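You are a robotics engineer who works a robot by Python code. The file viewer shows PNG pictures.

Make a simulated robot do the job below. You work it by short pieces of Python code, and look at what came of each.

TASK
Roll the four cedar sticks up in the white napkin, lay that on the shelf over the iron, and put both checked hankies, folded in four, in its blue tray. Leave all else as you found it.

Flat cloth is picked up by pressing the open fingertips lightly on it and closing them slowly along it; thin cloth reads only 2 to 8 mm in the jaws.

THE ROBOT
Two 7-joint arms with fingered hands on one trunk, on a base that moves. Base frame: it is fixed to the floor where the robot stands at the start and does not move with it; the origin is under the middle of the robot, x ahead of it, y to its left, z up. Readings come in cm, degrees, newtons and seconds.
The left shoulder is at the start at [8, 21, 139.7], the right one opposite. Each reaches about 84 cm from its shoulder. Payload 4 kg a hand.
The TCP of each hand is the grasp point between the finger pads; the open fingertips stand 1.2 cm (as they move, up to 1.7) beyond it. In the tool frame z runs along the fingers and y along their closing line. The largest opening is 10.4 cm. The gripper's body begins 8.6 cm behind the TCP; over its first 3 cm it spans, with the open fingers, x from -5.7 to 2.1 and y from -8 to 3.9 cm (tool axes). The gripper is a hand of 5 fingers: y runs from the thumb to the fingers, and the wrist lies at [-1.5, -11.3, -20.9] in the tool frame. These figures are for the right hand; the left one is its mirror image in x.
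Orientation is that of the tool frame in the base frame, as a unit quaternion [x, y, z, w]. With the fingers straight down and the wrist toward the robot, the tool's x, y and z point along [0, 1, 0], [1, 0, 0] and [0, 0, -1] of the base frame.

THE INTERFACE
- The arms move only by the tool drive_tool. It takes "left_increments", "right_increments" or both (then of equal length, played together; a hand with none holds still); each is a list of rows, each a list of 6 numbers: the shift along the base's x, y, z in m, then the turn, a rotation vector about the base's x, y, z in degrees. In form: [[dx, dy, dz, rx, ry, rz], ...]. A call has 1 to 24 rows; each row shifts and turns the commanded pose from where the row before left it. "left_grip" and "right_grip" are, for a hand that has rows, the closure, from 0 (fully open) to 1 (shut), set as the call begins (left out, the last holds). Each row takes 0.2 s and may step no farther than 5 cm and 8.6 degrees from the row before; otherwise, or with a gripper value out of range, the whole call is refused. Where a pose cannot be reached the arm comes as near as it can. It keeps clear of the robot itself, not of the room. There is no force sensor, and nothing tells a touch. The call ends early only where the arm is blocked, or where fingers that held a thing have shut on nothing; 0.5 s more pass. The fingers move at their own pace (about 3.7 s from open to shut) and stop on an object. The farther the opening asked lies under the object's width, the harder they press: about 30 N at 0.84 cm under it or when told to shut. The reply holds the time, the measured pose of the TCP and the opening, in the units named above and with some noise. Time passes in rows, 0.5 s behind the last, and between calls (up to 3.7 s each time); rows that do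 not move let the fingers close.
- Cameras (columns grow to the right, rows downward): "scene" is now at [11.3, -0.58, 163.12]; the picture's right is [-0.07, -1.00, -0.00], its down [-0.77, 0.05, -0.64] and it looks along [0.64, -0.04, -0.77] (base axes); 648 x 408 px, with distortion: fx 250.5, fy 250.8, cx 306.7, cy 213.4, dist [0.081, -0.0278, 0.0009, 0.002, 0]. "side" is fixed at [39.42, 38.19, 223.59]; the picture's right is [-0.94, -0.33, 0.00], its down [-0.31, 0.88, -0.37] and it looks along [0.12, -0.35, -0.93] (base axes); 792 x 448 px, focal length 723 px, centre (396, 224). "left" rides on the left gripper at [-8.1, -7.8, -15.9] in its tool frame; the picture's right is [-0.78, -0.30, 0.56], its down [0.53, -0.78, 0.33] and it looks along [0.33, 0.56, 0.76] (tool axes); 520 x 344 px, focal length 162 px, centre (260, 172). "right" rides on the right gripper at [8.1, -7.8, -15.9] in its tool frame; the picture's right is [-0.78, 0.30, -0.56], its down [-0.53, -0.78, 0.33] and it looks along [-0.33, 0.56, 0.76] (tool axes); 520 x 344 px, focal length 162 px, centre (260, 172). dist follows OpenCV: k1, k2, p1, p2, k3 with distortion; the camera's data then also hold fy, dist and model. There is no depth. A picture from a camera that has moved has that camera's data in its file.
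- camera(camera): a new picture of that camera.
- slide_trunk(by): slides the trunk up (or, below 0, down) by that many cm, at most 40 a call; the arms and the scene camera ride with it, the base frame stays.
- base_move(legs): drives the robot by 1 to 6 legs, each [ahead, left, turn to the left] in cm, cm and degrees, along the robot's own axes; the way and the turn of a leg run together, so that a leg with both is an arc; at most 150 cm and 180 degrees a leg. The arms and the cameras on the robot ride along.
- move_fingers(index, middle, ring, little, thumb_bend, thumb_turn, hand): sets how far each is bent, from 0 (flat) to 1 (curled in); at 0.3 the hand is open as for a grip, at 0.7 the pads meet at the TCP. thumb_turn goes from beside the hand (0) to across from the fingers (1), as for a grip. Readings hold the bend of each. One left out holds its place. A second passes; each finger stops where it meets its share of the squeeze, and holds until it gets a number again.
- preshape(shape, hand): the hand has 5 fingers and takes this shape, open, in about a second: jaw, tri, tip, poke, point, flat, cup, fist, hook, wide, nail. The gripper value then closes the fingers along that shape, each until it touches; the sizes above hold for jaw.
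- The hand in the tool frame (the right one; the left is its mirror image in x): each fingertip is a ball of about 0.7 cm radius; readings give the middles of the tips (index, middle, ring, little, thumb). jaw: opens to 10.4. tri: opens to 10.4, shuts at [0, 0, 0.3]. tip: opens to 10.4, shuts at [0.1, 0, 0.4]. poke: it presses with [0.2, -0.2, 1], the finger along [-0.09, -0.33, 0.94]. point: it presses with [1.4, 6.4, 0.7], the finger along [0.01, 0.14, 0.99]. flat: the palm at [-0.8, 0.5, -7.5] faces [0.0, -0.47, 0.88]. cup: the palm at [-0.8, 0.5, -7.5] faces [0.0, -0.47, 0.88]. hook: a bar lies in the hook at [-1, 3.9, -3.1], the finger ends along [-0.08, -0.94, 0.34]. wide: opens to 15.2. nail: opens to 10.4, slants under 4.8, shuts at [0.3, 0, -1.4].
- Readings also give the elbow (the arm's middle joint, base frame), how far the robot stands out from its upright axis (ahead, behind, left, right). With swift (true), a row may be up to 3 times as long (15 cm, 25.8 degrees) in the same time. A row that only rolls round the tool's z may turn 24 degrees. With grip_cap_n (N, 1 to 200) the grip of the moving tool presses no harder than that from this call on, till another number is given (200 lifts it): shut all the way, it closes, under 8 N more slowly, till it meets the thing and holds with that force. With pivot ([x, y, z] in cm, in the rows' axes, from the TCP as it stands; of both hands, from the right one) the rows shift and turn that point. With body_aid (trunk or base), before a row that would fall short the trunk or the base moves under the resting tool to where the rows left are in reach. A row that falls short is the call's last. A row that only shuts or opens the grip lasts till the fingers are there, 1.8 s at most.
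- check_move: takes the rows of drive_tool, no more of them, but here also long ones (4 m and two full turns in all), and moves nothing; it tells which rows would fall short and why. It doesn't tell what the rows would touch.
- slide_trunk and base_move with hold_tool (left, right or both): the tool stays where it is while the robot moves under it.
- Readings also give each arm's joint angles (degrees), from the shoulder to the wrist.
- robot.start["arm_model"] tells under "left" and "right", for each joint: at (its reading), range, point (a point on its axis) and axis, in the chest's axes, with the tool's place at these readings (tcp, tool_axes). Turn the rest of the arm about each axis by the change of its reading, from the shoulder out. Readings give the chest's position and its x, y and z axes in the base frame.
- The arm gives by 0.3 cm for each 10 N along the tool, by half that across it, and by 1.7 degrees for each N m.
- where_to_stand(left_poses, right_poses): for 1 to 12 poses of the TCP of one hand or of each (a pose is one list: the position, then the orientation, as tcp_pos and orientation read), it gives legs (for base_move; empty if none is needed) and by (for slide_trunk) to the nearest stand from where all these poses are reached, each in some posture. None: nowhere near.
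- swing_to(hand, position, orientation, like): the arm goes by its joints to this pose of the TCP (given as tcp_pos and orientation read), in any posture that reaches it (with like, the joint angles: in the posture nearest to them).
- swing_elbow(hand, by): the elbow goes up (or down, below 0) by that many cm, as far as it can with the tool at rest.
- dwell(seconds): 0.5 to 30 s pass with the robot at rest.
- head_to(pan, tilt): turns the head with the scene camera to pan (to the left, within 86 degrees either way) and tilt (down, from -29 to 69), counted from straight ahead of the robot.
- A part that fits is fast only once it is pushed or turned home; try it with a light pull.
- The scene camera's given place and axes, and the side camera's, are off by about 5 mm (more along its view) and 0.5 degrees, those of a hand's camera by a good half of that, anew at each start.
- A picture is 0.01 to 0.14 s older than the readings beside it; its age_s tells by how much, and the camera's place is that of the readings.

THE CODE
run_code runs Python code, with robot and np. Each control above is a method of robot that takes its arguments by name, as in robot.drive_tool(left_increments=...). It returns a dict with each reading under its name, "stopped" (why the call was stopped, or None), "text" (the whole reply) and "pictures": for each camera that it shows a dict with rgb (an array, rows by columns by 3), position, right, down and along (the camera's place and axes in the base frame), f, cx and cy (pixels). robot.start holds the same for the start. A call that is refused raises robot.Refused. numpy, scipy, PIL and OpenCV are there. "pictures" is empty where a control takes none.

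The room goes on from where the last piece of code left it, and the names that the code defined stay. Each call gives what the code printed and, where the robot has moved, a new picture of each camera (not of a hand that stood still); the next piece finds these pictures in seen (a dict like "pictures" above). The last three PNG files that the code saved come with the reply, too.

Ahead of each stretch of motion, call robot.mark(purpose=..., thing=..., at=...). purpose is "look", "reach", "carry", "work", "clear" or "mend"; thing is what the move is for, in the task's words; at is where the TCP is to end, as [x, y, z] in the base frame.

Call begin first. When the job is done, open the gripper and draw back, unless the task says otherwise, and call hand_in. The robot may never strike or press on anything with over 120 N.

Request:
begin()

```text
The code runs in /workdir/runs/start0.
time: 0.0
left_tcp_pos: [40.83, 12.82, 134.88]
left_orientation: [0.707, 0.707, -0.001, -0.001]
left_gripper_width: 10.37
left_shape: jaw
left_bend: [0.3, 0.3, 0.3, 0.3, 0.3, 0.97]
left_fingertips: [[-0.62, 5.8, 0.35], [1.08, 5.93, 0.36], [2.81, 6.05, -0.02], [4.27, 5.73, -1.89], [-0.05, -5.95, 0.19]]
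left_joint angles: [41.0, 99.5, -53.4, 118.1, 78.6, -108.8, 71.2]
left_elbow: [29.4, 41.8, 143.5]
right_tcp_pos: [43.31, -23.78, 138.17]
right_orientation: [0.707, 0.707, -0.001, -0.001]
right_gripper_width: 10.37
right_shape: jaw
right_bend: [0.3, 0.3, 0.3, 0.3, 0.3, 0.97]
right_fingertips: [[0.56, 5.79, 0.3], [-1.12, 5.85, 0.42], [-2.76, 5.94, -0.03], [-4.3, 5.69, -1.94], [0.01, -5.87, 0.24]]
right_joint angles: [62.3, 99.1, -48.3, 110.5, -95.0, 101.5, -132.8]
right_elbow: [20.5, -48.1, 143.2]
trunk travel left (down, up): [-77.2, 6.8]
robot x, y, heading: [0.23, 0.05, 0.1]
stands out: [51.0, 27.0, 49.0, 55.0]
chest position: [0.33, -0.05, 139.71]
chest axes: [[1.0, 0.0, -0.0024], [0.0, 1.0, 0.0003], [0.0024, -0.0003, 1.0]]
head pan, tilt: [-3.8, 50.0]
at 0 s; pictures: scene, right, left, side
```

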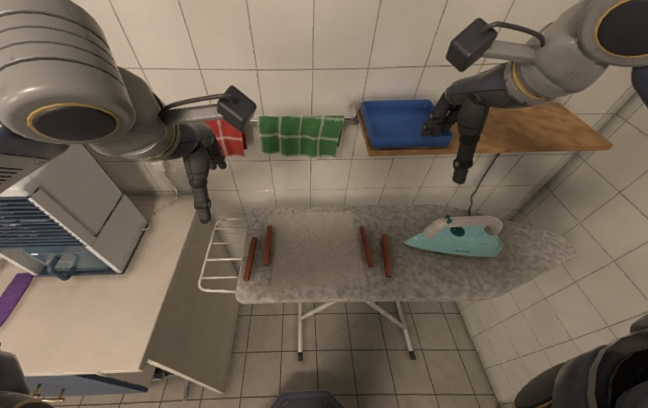

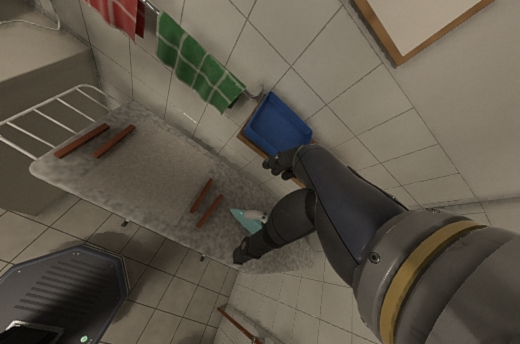

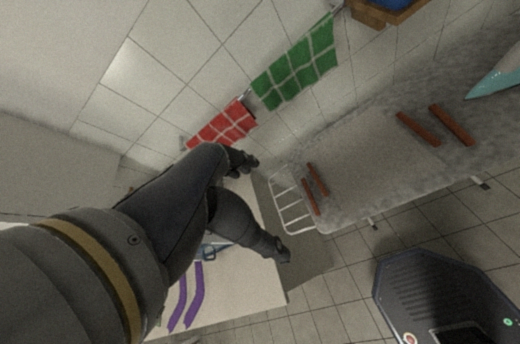

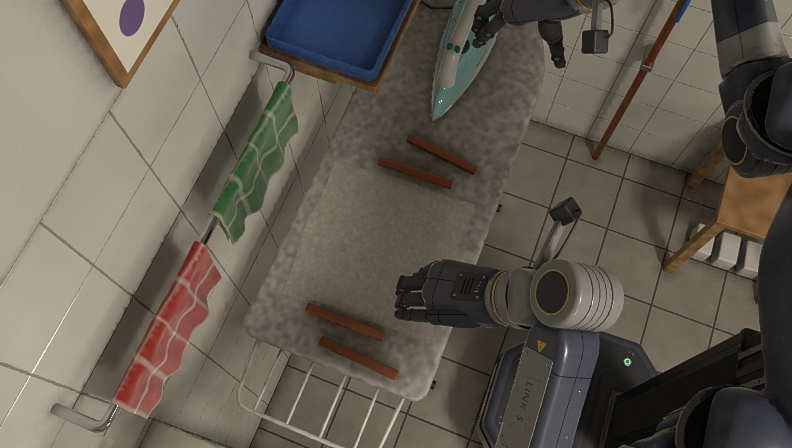

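```python
import numpy as np, cv2, json
from PIL import Image
S=robot.start
print(S.keys())
for k,p in S['pictures'].items():
    print(k,{a:(b if a!='rgb' else b.shape) for a,b in p.items()})
print(S['arm_model'])
def save(img,name,crop=None,scale=2,gamma=1.0):
    if isinstance(img,dict): img=img['rgb']
    a=np.asarray(img)
    if crop: a=a[crop[1]:crop[3],crop[0]:crop[2]]
    a=cv2.resize(a,None,fx=scale,fy=scale,interpolation=cv2.INTER_CUBIC)
    if gamma!=1: a=(255*(a/255.)**gamma).astype(np.uint8)
    Image.fromarray(a).save(name)
save(S['pictures']['scene'],'a.png',(180,70,640,330),3,0.8)
save(S['pictures']['side'],'b.png',None,2,0.8)
```

```text
dict_keys(['stopped', 'text', 'time', 'left_tcp_pos', 'left_orientation', 'left_gripper_width', 'left_shape', 'left_bend', 'left_fingertips', 'left_joint angles', 'left_elbow', 'right_tcp_pos', 'right_orientation', 'right_gripper_width', 'right_shape', 'right_bend', 'right_fingertips', 'right_joint angles', 'right_elbow', 'trunk travel left (down, up)', 'robot x, y, heading', 'stands out', 'chest position', 'chest axes', 'head pan, tilt', 'pictures', 'arm_model'])
scene {'position': array([ 11.3 ,  -0.58, 163.12]), 'right': array([-6.600e-02, -9.978e-01, -2.000e-04]), 'down': array([-0.7662,  0.0508, -0.6406]), 'along': array([ 0.6392, -0.0422, -0.7679]), 'f': 250.5, 'cx': 306.7, 'cy': 213.4, 'fy': 250.8, 'dist': array([ 0.081 , -0.0278,  0.0009,  0.002 ,  0.    ]), 'model': 'radial', 'age_s': 0.022, 'rgb': (408, 648, 3)}
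right {'position': array([ 35.51, -15.71, 154.07]), 'right': array([ 0.2978, -0.7761,  0.556 ]), 'down': array([-0.7773, -0.5352, -0.3307]), 'along': array([ 0.5542, -0.3337, -0.7626]), 'f': 162.4, 'cx': 260.0, 'cy': 172.0, 'age_s': 0.036, 'rgb': (344, 520, 3)}
left {'position': array([ 32.96,   4.66, 150.78]), 'right': array([-0.2961, -0.7763, -0.5565]), 'down': array([-0.778 ,  0.534 , -0.3308]), 'along': array([ 0.554 ,  0.3351, -0.7621]), 'f': 162.4, 'cx': 260.0, 'cy': 172.0, 'age_s': 0.03, 'rgb': (344, 520, 3)}
side {'position': array([ 39.42,  38.19, 223.59]), 'right': array([-0.9436, -0.3311,  0.    ]), 'down': array([-0.3075,  0.8763, -0.3708]), 'along': array([ 0.1228, -0.3499, -0.9287]), 'f': 722.9, 'cx': 396.0, 'cy': 224.0, 'age_s': 0.125, 'rgb': (448, 792, 3)}
{'left': {'at': [41.03, 99.52, -53.38, 118.08, 78.64, -108.83, 71.22], 'range': [[-107.0, 107.0], [-66.0, 124.0], [-147.0, 147.0], [2.0, 147.0], [-164.0, 164.0], [-115.0, 115.0], [-172.0, 172.0]], 'point': [[7.65, 21.05, 7.02], [7.67, 21.05, 0.02], [14.36, 26.87, 1.52], [29.08, 41.81, 3.85], [27.8, 32.7, 7.24], [28.78, 14.42, 16.25], [33.01, 14.42, 10.67]], 'axis': [[-0.0024, 0.0003, 1.0], [0.6564, -0.7544, 0.0018], [-0.7436, -0.6474, -0.1669], [0.4936, -0.3632, -0.7902], [-0.0479, 0.8959, -0.4417], [-0.7541, -0.3224, -0.5722], [-0.6045, 0.0002, 0.7966]], 'slides': [False, False, False, False, False, False, False], 'tcp': [40.19, 12.92, -4.63], 'tool_axes': [[-0.0003, 1.0, -0.0004], [1.0, 0.0003, 0.0033], [0.0033, -0.0004, -1.0]]}, 'right': {'at': [62.31, 99.12, -48.27, 110.5, -95.02, 101.49, -132.84], 'range': [[-107.0, 107.0], [-66.0, 124.0], [-147.0, 147.0], [2.0, 147.0], [-164.0, 164.0], [-115.0, 115.0], [-172.0, 172.0]], 'point': [[7.65, -20.95, 7.04], [7.67, -20.95, 0.04], [11.8, -28.82, 1.47], [20.2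, -48.06, 3.51], [22.86, -39.83, 8.14], [31.25, -25.17, 19.58], [35.48, -25.18, 14.0]], 'axis': [[0.0024, -0.0003, -1.0], [-0.8855, -0.4647, -0.0019], [0.4584, -0.8742, 0.1598], [-0.6461, -0.2043, 0.7354], [0.4111, 0.7186, 0.5609], [-0.5841, 0.68, -0.4432], [0.604, -0.0007, -0.797]], 'slides': [False, False, False, False, False, False, False], 'tcp': [42.65, -23.69, -1.31], 'tool_axes': [[0.0005, 1.0, -0.0005], [1.0, -0.0005, 0.0027], [0.0027, -0.0005, -1.0]]}}
at 0 s; pictures: a.png, b.png
```

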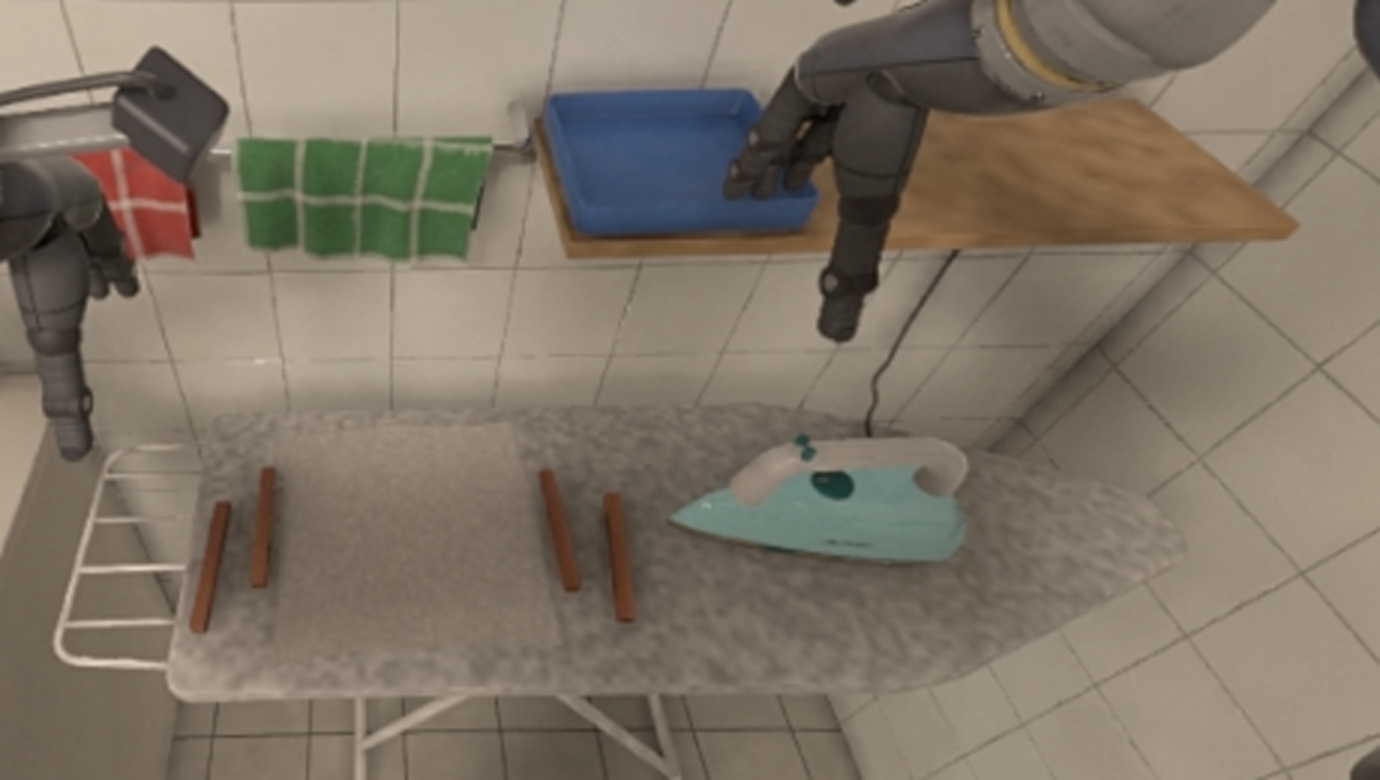

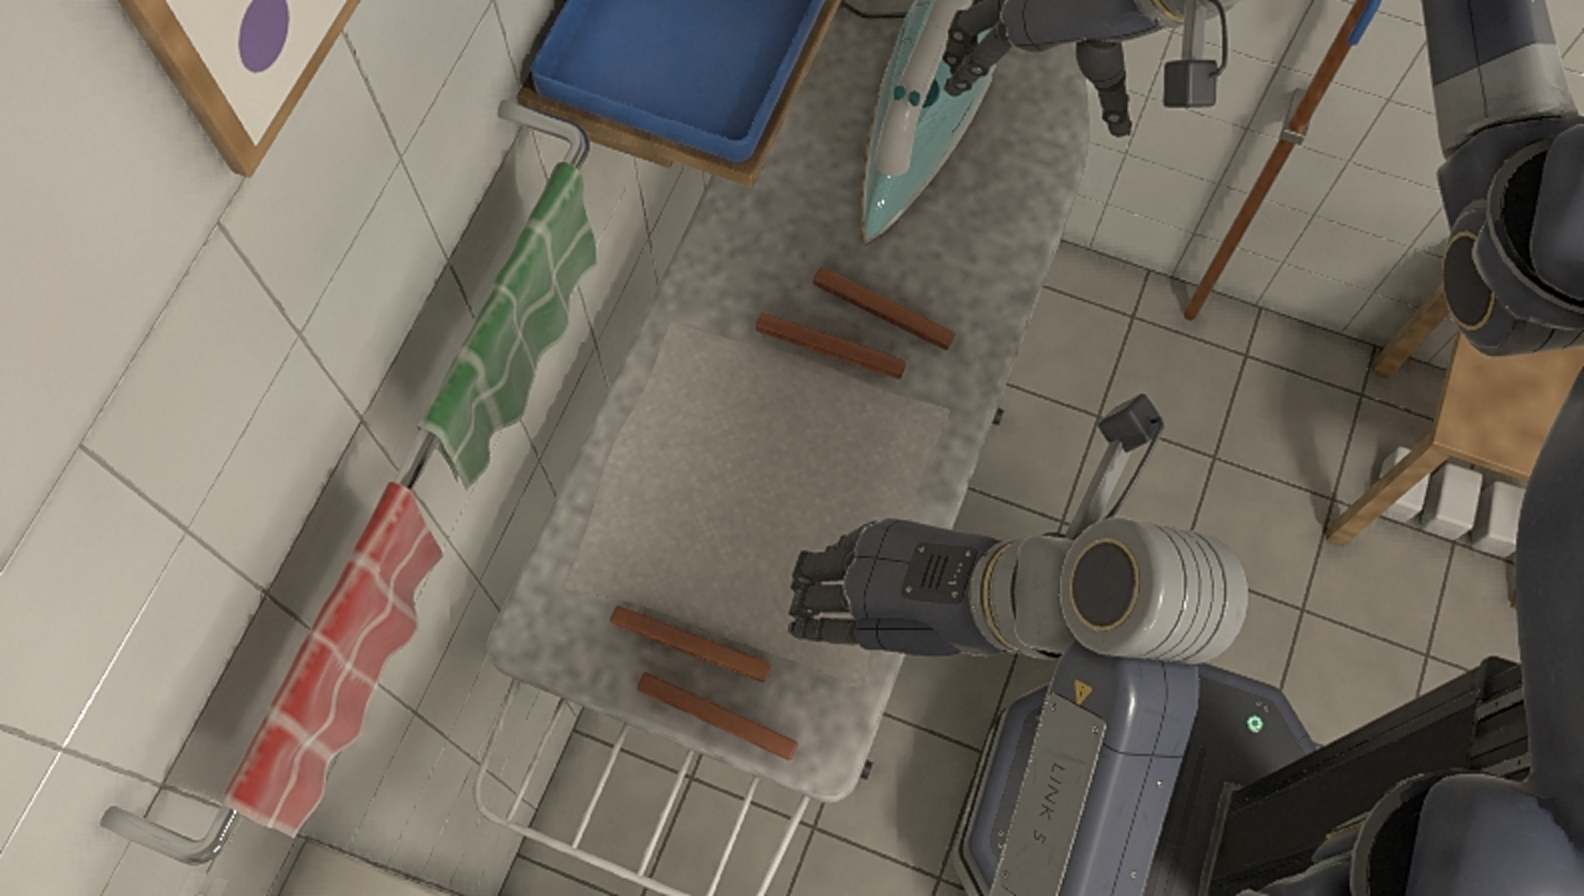

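```python
from scipy.spatial.transform import Rotation as Rot
def ray(p,u,v):
    f=p['f']; fy=p.get('fy',f)
    if 'dist' in p and p['dist'] is not None:
        K=np.array([[f,0,p['cx']],[0,fy,p['cy']],[0,0,1.]])
        x,y=cv2.undistortPointsIter(np.array([[[u,v]]],float),K,np.array(p['dist'],float),None,None,(3,100,1e-9))[0,0]
    else: x=(u-p['cx'])/f; y=(v-p['cy'])/fy
    d=np.array(p['right'])*x+np.array(p['down'])*y+np.array(p['along'])
    return np.array(p['position'],float),d/np.linalg.norm(d)
def onz(p,u,v,z):
    o,d=ray(p,u,v); return o+d*(z-o[2])/d[2]
def onx(p,u,v,x):
    o,d=ray(p,u,v); return o+d*(x-o[0])/d[0]
def proj(p,X):
    X=np.atleast_2d(np.array(X,float))-np.array(p['position'])
    c=np.stack([X@np.array(p['right']),X@np.array(p['down']),X@np.array(p['along'])],1)
    f=p['f']; fy=p.get('fy',f)
    K=np.array([[f,0,p['cx']],[0,fy,p['cy']],[0,0,1.]])
    d=np.array(p['dist'],float) if 'dist' in p else np.zeros(5)
    return cv2.projectPoints(c,np.zeros(3),np.zeros(3),K,d)[0][:,0]
def tri(*obs):
    A=np.zeros((3,3));b=np.zeros(3);R=[]
    for p,u,v in obs:
        o,d=ray(p,u,v);M=np.eye(3)-np.outer(d,d);A+=M;b+=M@o;R.append((M,o))
    X=np.linalg.solve(A,b)
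    return X.round(2),[round(float(np.linalg.norm(M@(X-o))),2) for M,o in R]
def snap(cam,n=4):
    ps=[robot.camera(camera=cam)['pictures'][cam] for i in range(n)]
    p=dict(ps[-1]); p['rgb']=np.mean([q['rgb'].astype(float) for q in ps],0).round().astype(np.uint8)
    for k in ('position','right','down','along'): p[k]=np.mean([q[k] for q in ps],0)
    return p
def zoom(p,name,crop,scale=4,gamma=0.8,marks=None,step=20,stretch=False):
    a=p['rgb'][crop[1]:crop[3],crop[0]:crop[2]]
    a=cv2.resize(a,None,fx=scale,fy=scale,interpolation=cv2.INTER_CUBIC)
    if stretch:
        lo,hi=np.percentile(a,(1,99.5)); a=np.clip((a.astype(float)-lo)/(hi-lo),0,1)*255
    a=(255*(a/255.)**gamma).astype(np.uint8).copy()
    def P(u,v): return int(round((u-crop[0]+.5)*scale-.5)),int(round((v-crop[1]+.5)*scale-.5))
    for u in range((crop[0]//step+1)*step,crop[2],step):
        x=P(u,0)[0]; cv2.line(a,(x,0),(x,8),(255,255,0),1); cv2.putText(a,str(u),(x-12,20),0,0.4,(255,255,0),1)
    for v in range((crop[1]//step+1)*step,crop[3],step):
        y=P(0,v)[1]; cv2.line(a,(0,y),(8,y),(255,255,0),1); cv2.putText(a,str(v),(10,y+4),0,0.4,(255,255,0),1)
    if marks is not None:
        for u,v in proj(p,marks):
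            if abs(u)<5000 and abs(v)<5000: cv2.drawMarker(a,P(u,v),(0,255,255),cv2.MARKER_CROSS,9,1)
    Image.fromarray(a).save(name)
sc0=snap('scene',6); sd0=snap('side',6); l0=snap('left',6); r0=snap('right',6)
zoom(sc0,'a.png',(220,190,420,315),7,stretch=True,step=10)
zoom(sd0,'b.png',(230,100,530,420),4,stretch=True)
print(robot.camera(camera='side')['text'])
```

```text
taken
at 0 s; pictures: a.png, b.png
```

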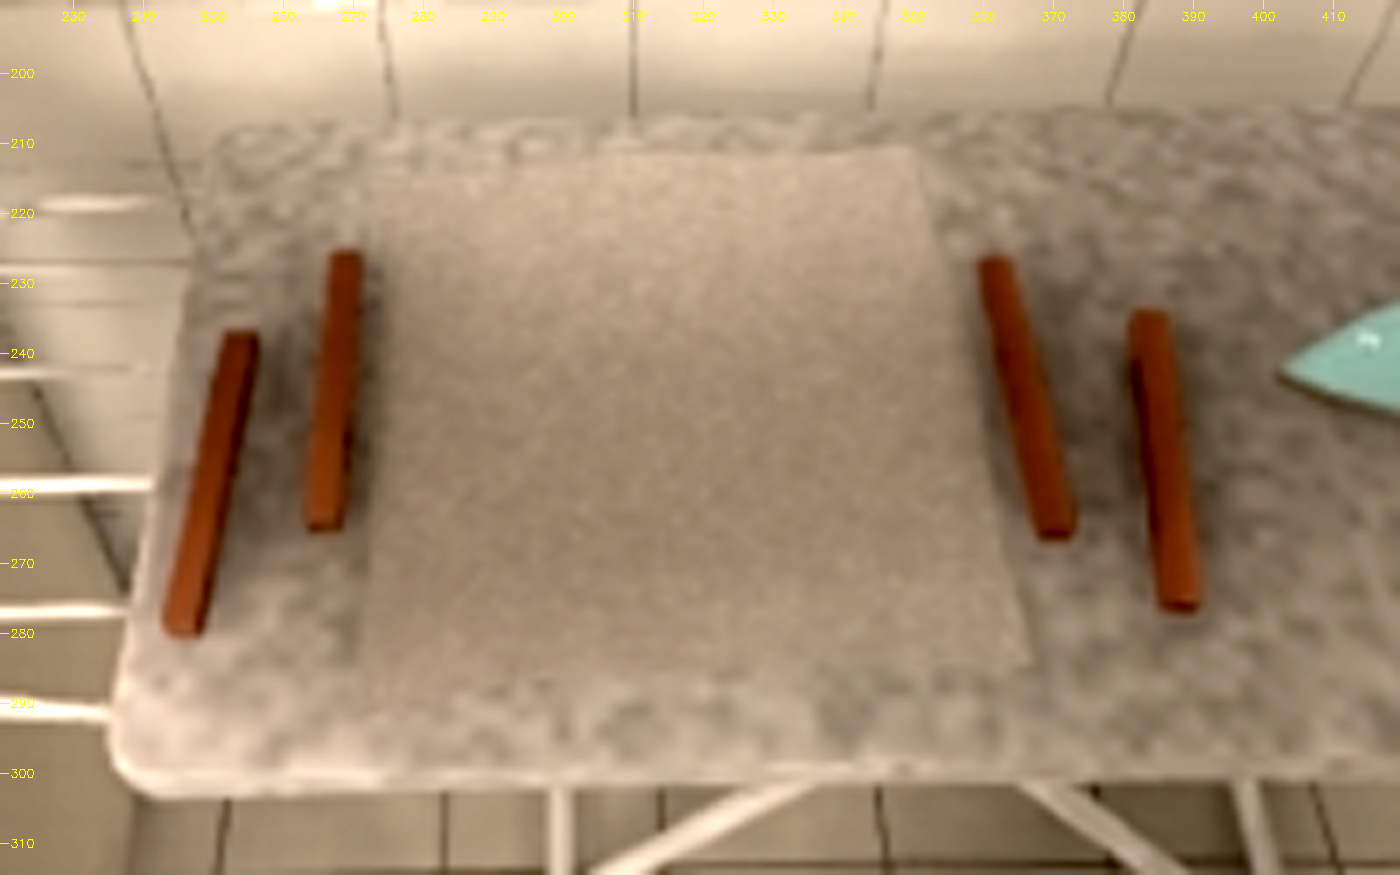

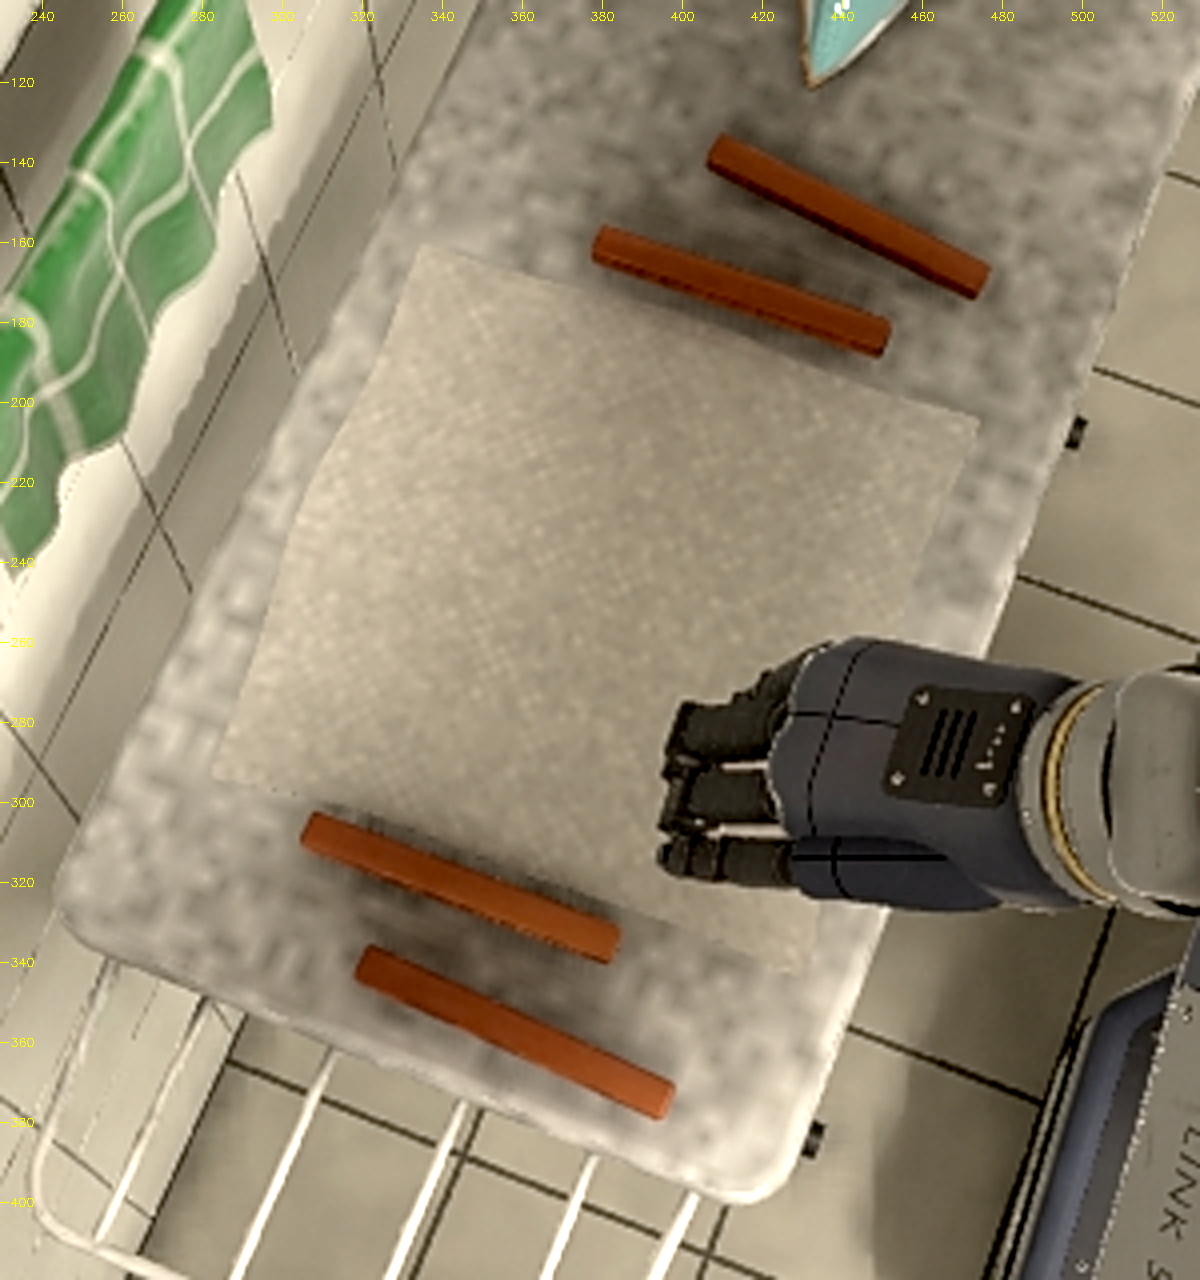

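```python
pts={'A_far':((254,237.6),(320.5,340)),'A_near':((245.7,279),(396,374.5)),
'B_far':((269,226),(307,306.5)),'B_near':((265.7,264),(383,335.5)),
'C_far':((361.6,226.5),(379.5,160)),'C_near':((370.4,265),(450.5,183)),
'D_far':((383.5,234.5),(409,136)),'D_near':((388,275.5),(475.5,169)),
'nFR':((350,210.5),(335,161)),'nNR':((367,284),(474.5,205)),'nFL':((272.5,214),(283,293)),'nNL':((271,289),(428,343)),
'irontip':((402,243),(432.5,121))}
for k,(a,b) in pts.items(): print(k,tri((sc0,*a),(sd0,*b)))
zoom(l0,'a.png',(260,60,520,260),5,stretch=True)
zoom(r0,'b.png',(20,80,280,260),5,stretch=True)
zoom(sc0,'c.png',(190,80,480,180),5,step=10)
```

```text
A_far (array([62.68, 14.59, 89.67]), [0.09, 0.09])
A_near (array([47.18, 15.99, 89.87]), [0.08, 0.08])
B_far (array([67.47,  9.46, 89.66]), [0.13, 0.13])
B_near (array([51.86,  9.99, 89.99]), [0.12, 0.12])
C_far (array([ 64.98, -24.32,  89.76]), [0.2, 0.2])
C_near (array([ 49.48, -23.97,  89.92]), [0.34, 0.34])
D_far (array([ 61.  , -31.37,  89.9 ]), [0.38, 0.38])
D_near (array([ 45.6 , -28.59,  89.97]), [0.4, 0.4])
nFR (array([ 73.97, -21.79,  88.34]), [0.11, 0.11])
nNR (array([ 43.52, -21.5 ,  89.05]), [0.17, 0.17])
nFL (array([72.87,  8.4 , 89.81]), [0.03, 0.03])
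nNL (array([43.58,  8.25, 89.25]), [0.05, 0.05])
irontip (array([ 57.65, -37.01,  88.99]), [0.28, 0.28])
at 0 s; pictures: a.png, b.png, c.png
```

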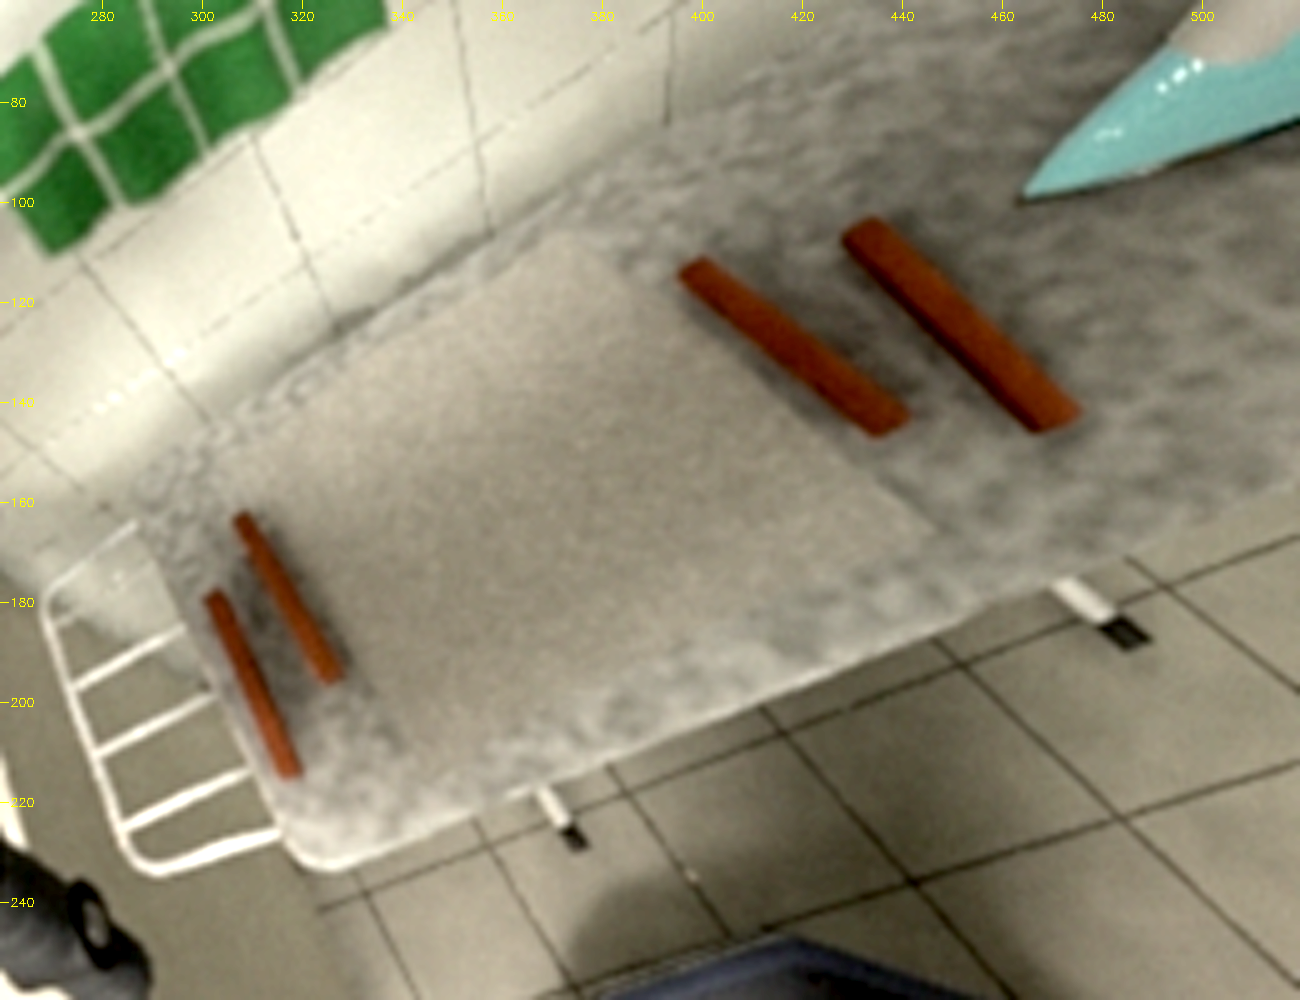

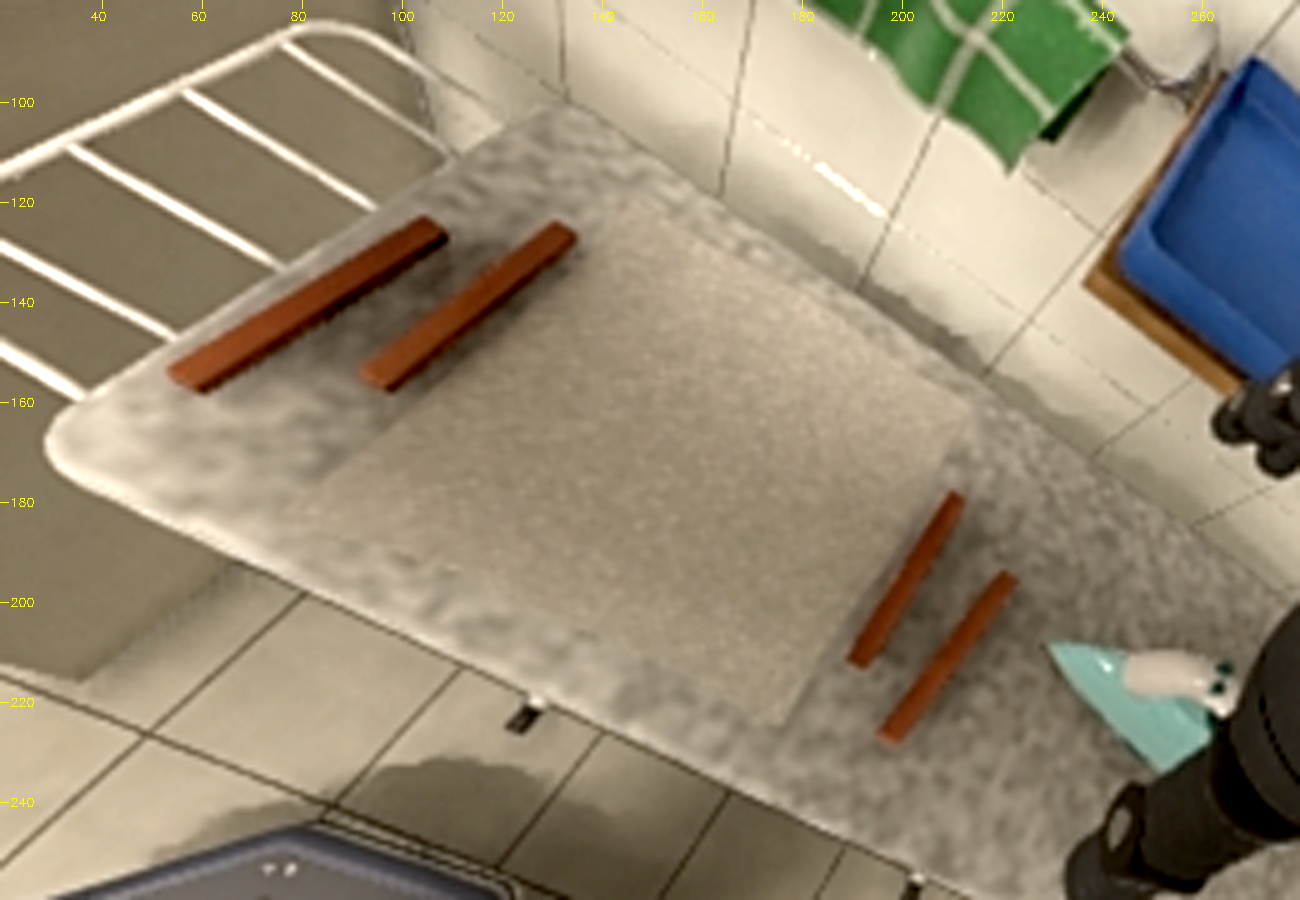

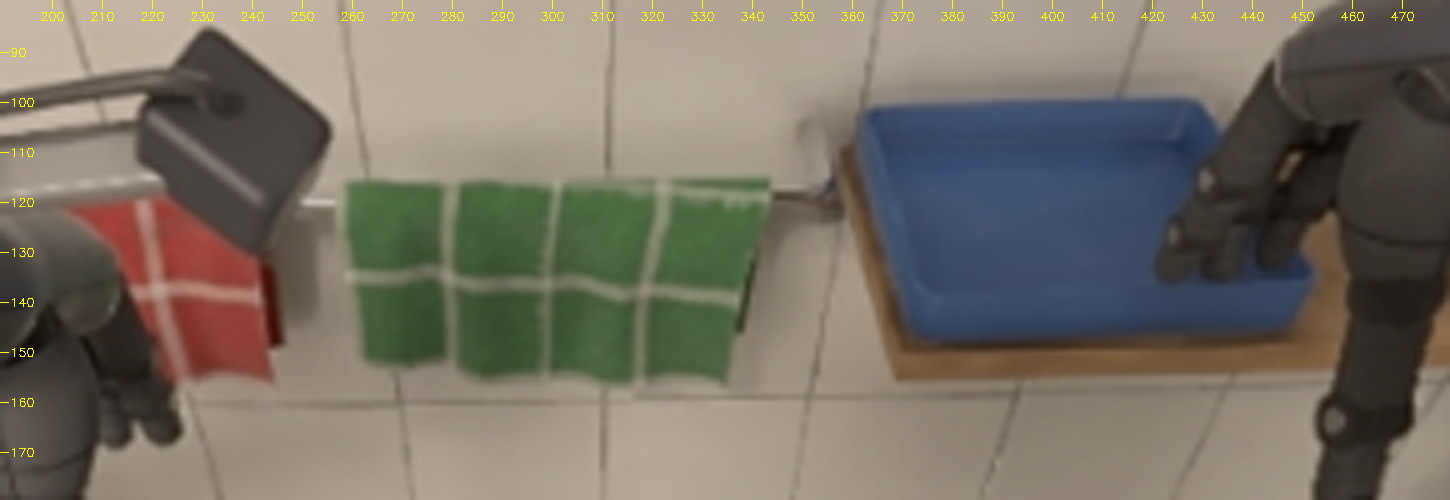

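```python
hp={'A_far':((302.5,178.3),(106.5,124.5)),'A_near':((317.7,214),(56.5,155.5)),
'B_far':((308,162.5),(133,125.3)),'B_near':((326.3,195.3),(94.5,155.8)),
'C_far':((398,112.3),(211,178.3)),'C_near':((438.5,144.5),(191.2,212)),
'D_far':((432,105),(221.5,194.5)),'D_near':((471.5,144),(197.3,227.5)),
'nFR':((372,105),(214,160.5)),'nNR':((448,165),(175.5,225)),'irontip':((463,100),(229,208.5))}
for k,(a,b) in hp.items(): print(k,tri((l0,*a),(r0,*b)),tri((l0,*a),(r0,*b),(sc0,*pts[k][0]),(sd0,*pts[k][1])))
zoom(sd0,'a.png',(180,0,440,260),5,step=10)
zoom(sd0,'b.png',(40,200,280,448),5,step=10)
zoom(l0,'c.png',(170,0,440,180),5,step=10)
```

```text
A_far (array([63.15, 14.99, 88.38]), [0.06, 0.06]) (array([62.7 , 14.62, 89.48]), [0.2, 0.16, 0.07, 0.15])
A_near (array([47.71, 16.5 , 87.9 ]), [0.14, 0.14]) (array([47.34, 16.  , 89.43]), [0.27, 0.26, 0.14, 0.17])
B_far (array([68.04,  9.75, 88.44]), [0.09, 0.09]) (array([67.53,  9.48, 89.48]), [0.21, 0.16, 0.1, 0.18])
B_near (array([52.37, 10.39, 87.88]), [0.09, 0.09]) (array([51.95,  9.99, 89.55]), [0.27, 0.27, 0.16, 0.18])
C_far (array([ 65.19, -23.91,  89.7 ]), [0.04, 0.04]) (array([ 64.97, -24.03,  89.99]), [0.27, 0.15, 0.23, 0.36])
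C_near (array([ 49.86, -23.97,  88.79]), [0.05, 0.05]) (array([ 49.59, -23.88,  89.71]), [0.32, 0.03, 0.22, 0.5])
D_far (array([ 61.38, -31.13,  89.31]), [0.02, 0.02]) (array([ 61.07, -31.13,  89.9 ]), [0.31, 0.17, 0.24, 0.59])
D_near (array([ 46.01, -28.72,  88.65]), [0.09, 0.09]) (array([ 45.77, -28.57,  89.6 ]), [0.36, 0.03, 0.26, 0.58])
nFR (array([ 74.01, -21.22,  88.67]), [0.19, 0.19]) (array([ 73.84, -21.41,  88.78]), [0.39, 0.19, 0.3, 0.28])
nNR (array([ 43.83, -21.61,  88.45]), [0.09, 0.09]) (array([ 43.68, -21.57,  88.78]), [0.2, 0.04, 0.18, 0.23])
irontip (array([ 58.23, -37.16,  87.9 ]), [0.08, 0.08]) (array([ 57.83, -36.95,  88.75]), [0.35, 0.06, 0.16, 0.48])
at 0 s; pictures: a.png, b.png, c.png
```

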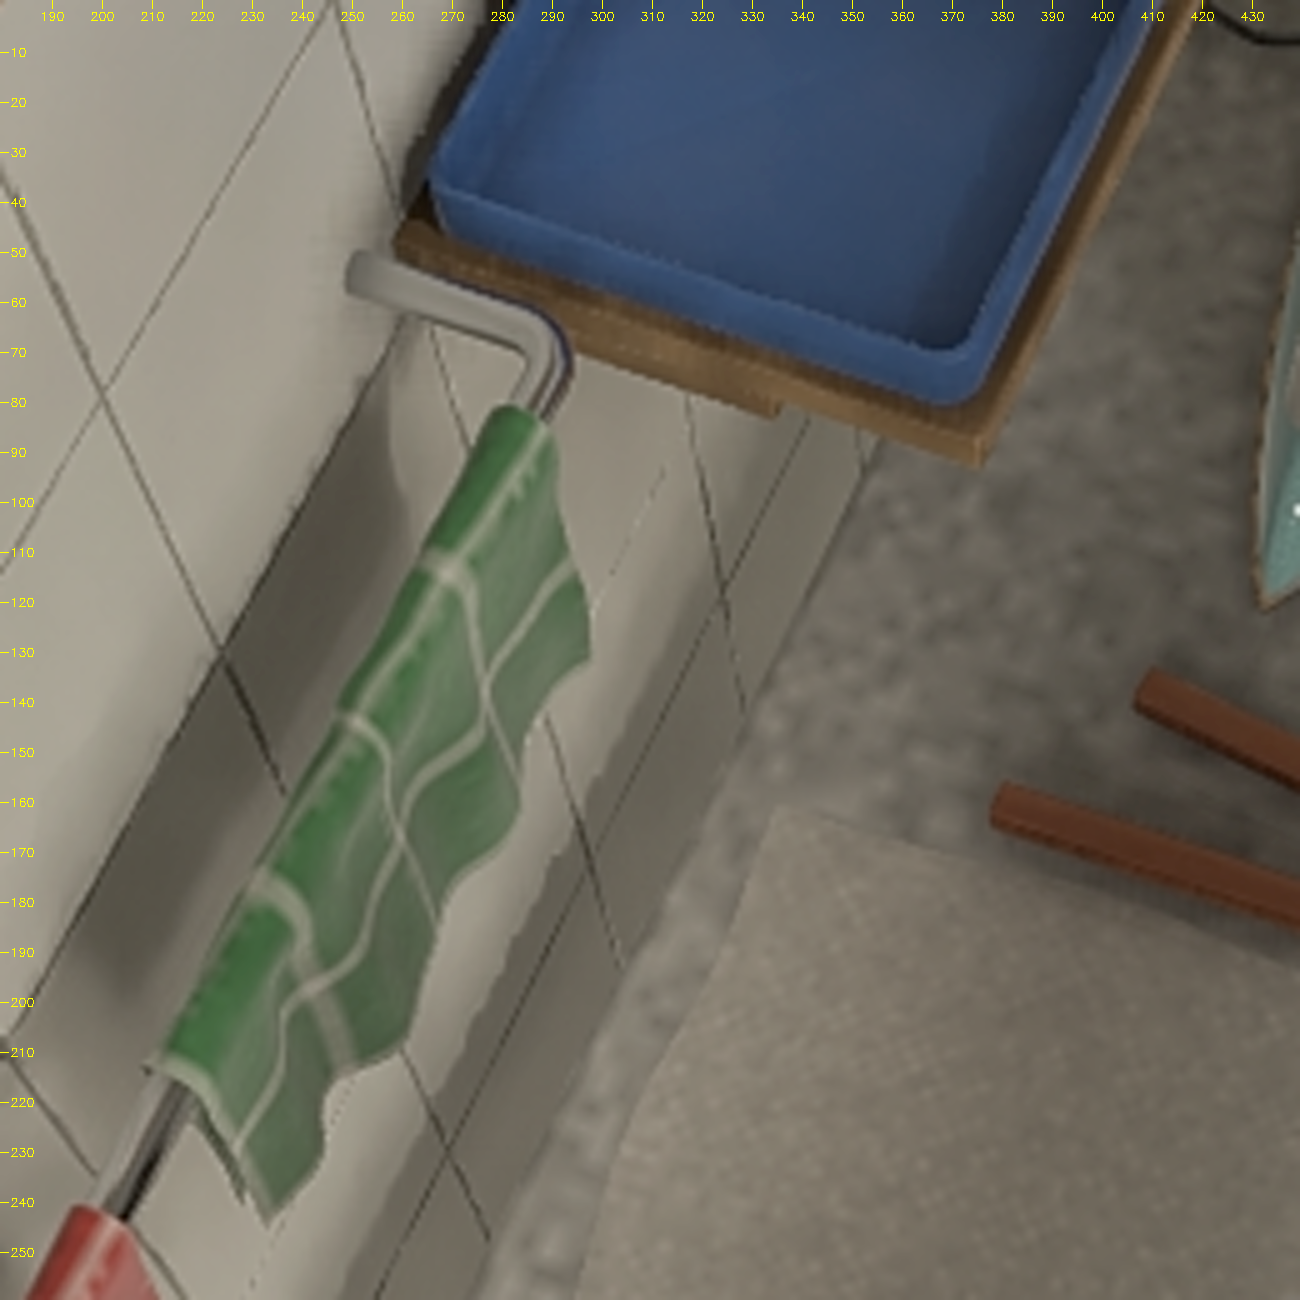

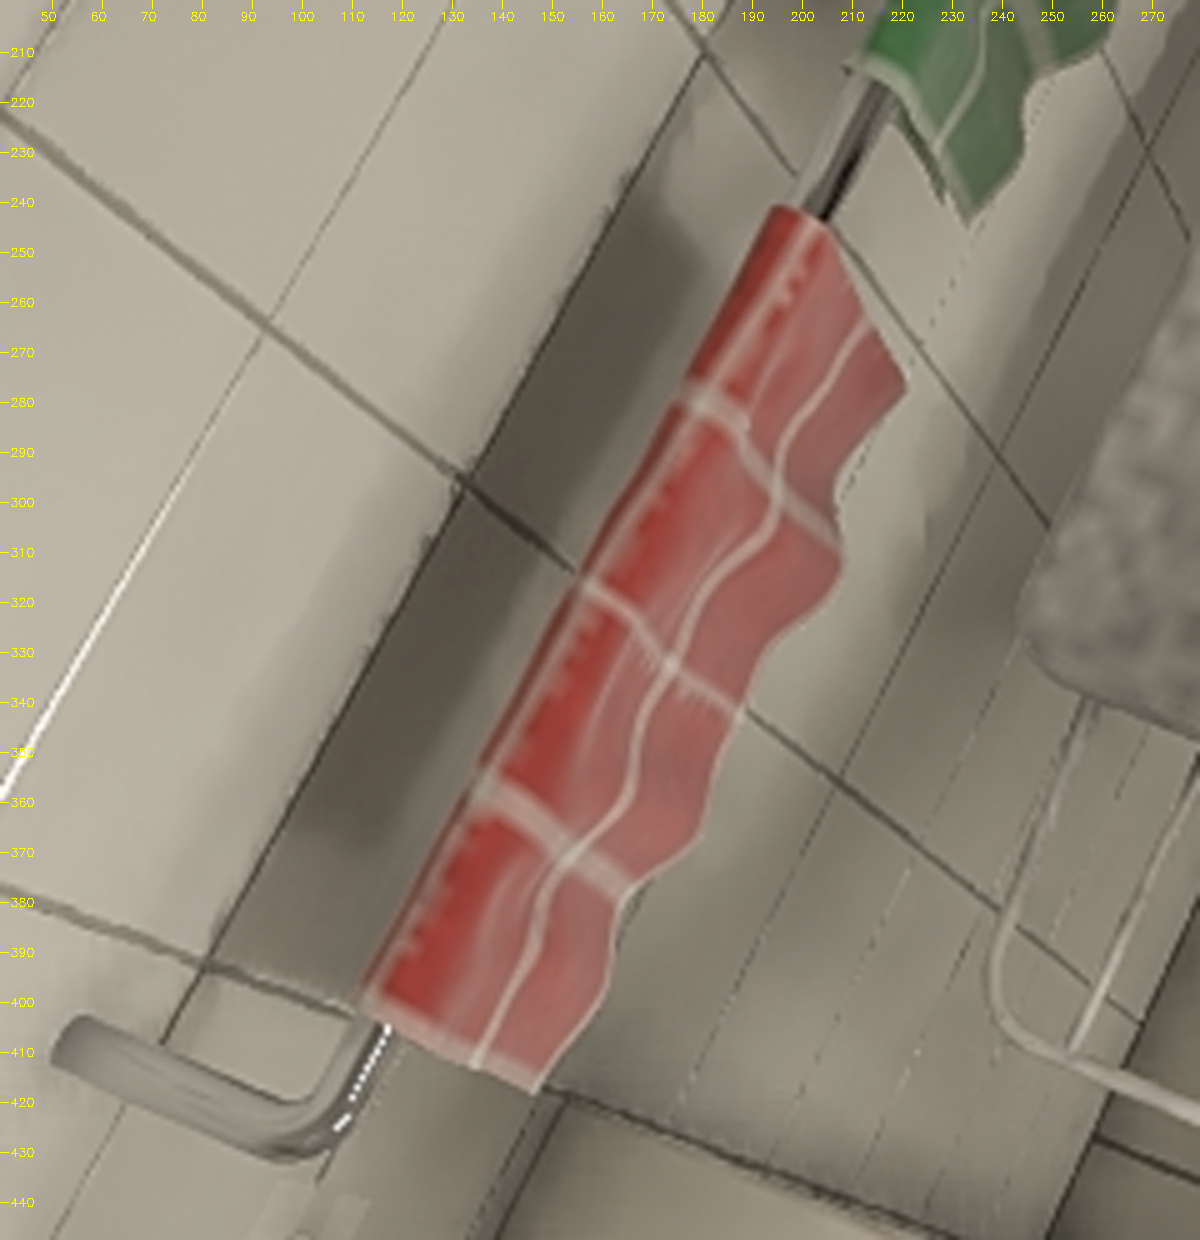

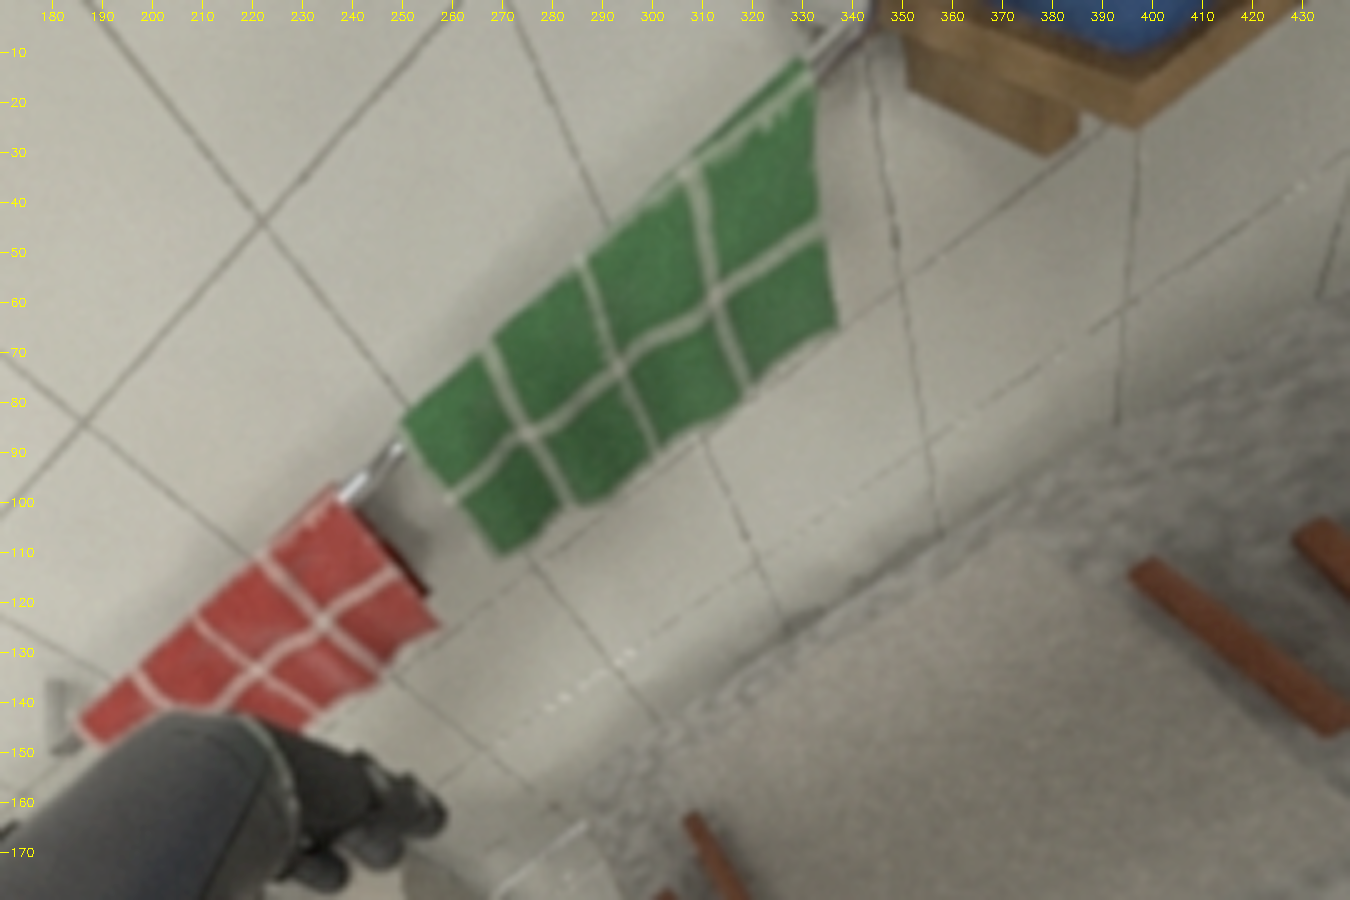

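```python
P={'g_botR':((334.5,156.5),(297.5,131),(337,65)),'g_botL':((262,152),(233.5,244),(269.5,111)),
'g_topR':((343,118),(288,84),(331.5,14.5)),'g_topL':((258,117),(213,212),(250,84)),
'g_x1':((279.3,134.3),(241,198),(275.5,86.5)),'g_x2':((299.3,136.3),(259.5,167),(293.5,73.5)),'g_x3':((319,138.3),(276.7,138.5),(312.3,59)),
'r_botR':((244.5,156),(221,277),(257.5,124.5)),'r_x':((220.7,137.3),(195.3,298),(234.3,124.3)),
'shelf_FL_top':((368.5,151),(377,86),(397,17.5)),'shelf_FL_bot':((368.7,155.5),(376,92.5),(396.5,25.5))}
for k,(a,b,c) in P.items(): print(k,tri((sc0,*a),(sd0,*b),(l0,*c)))
print('r_topR',tri((sd0,201,242),(l0,237,97)))
print('r_topL',tri((sd0,113,399),(l0,184.5,144)))
print('r_x2',tri((sd0,173.7,332.5),(l0,221,133.7)))
print('wall rail R',tri((sd0,250,54),(sc0,352,106)))
print('tray BL',tri((sd0,266,36),(sc0,362,102)))
print('tray FL',tri((sd0,372,71),(sc0,372,138)))
print('shelf BL',tri((sd0,260,43),(sc0,357,109)))
print('back g R',tri((sc0,337.5,146),(r0,230,108)))
print('back r R',tri((sc0,246.5,148.5),(l0,255.3,118.5)))
for uv in [(612,144),(556,103),(453,134),(428,99)]:
    print(uv,onz(sc0,*uv,119),onz(sc0,*uv,123))
for uv in [(236,299),(300,301),(460,300),(250,208),(400,205),(575,250)]:
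    print(uv,onz(sc0,*uv,88.5))
zoom(sc0,'a.png',(340,80,640,280),4,step=20)
zoom(sc0,'b.png',(0,100,260,408),4,step=20)
```

```text
g_botR (array([ 75.81, -13.62, 113.35]), [0.15, 0.4, 0.45])
g_botL (array([ 77.13,   9.21, 115.05]), [0.15, 0.06, 0.2])
g_topR (array([ 76.34, -15.04, 125.71]), [0.05, 0.42, 0.43])
g_topL (array([ 78.15,   8.7 , 125.94]), [0.03, 0.21, 0.23])
g_x1 (array([ 77.17,   3.4 , 120.74]), [0.29, 0.09, 0.38])
g_x2 (array([ 76.74,  -2.5 , 120.26]), [0.2, 0.24, 0.44])
g_x3 (array([ 76.36,  -8.3 , 119.81]), [0.27, 0.27, 0.51])
r_botR (array([ 76.94,  14.87, 114.05]), [0.27, 0.26, 0.46])
r_x (array([ 77.02,  20.34, 120.44]), [0.23, 0.13, 0.36])
shelf_FL_top (array([ 63.36, -19.92, 124.17]), [0.27, 0.71, 0.45])
shelf_FL_bot (array([ 63.55, -20.08, 122.5 ]), [0.03, 0.4, 0.41])
r_topR (array([ 77.68,  13.67, 126.12]), [0.31, 0.31])
r_topL (array([ 78.99,  37.75, 126.21]), [0.48, 0.48])
r_x2 (array([ 77.61,  26.21, 120.58]), [0.28, 0.28])
wall rail R (array([ 84.73, -19.23, 124.7 ]), [0.05, 0.05])
tray BL (array([ 82.57, -21.63, 127.  ]), [0.27, 0.27])
tray FL (array([ 64.1 , -20.49, 127.51]), [0.49, 0.49])
shelf BL (array([ 83.99, -21.21, 124.43]), [0.65, 0.65])
back g R (array([ 77.37, -14.63, 115.9 ]), [0.03, 0.03])
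back r R (array([ 76.2 ,  13.8 , 117.15]), [0.44, 0.44])
(612, 144) [ 67.42610565 -88.50817974 119.        ] [ 62.33761012 -80.53644994 123.        ]
(556, 103) [ 90.29960936 -88.70161691 119.        ] [ 83.1373601  -80.71234974 123.        ]
(453, 134) [ 76.01448011 -48.68100163 119.        ] [ 70.14734683 -44.32007673 123.        ]
(428, 99) [ 97.68788496 -49.15967377 119.        ] [ 89.85580111 -44.75535158 123.        ]
(236, 299) [41.63839783 18.61886326 88.5       ]
(300, 301) [39.6607491  -0.42691066 88.5       ]
(460, 300) [ 37.50619548 -47.31005678  88.5       ]
(250, 208) [77.65757294 17.42494391 88.5       ]
(400, 205) [ 75.29548809 -41.63975162  88.5       ]
(575, 250) [ 52.06676637 -91.51502117  88.5       ]
at 0 s; pictures: a.png, b.png
```

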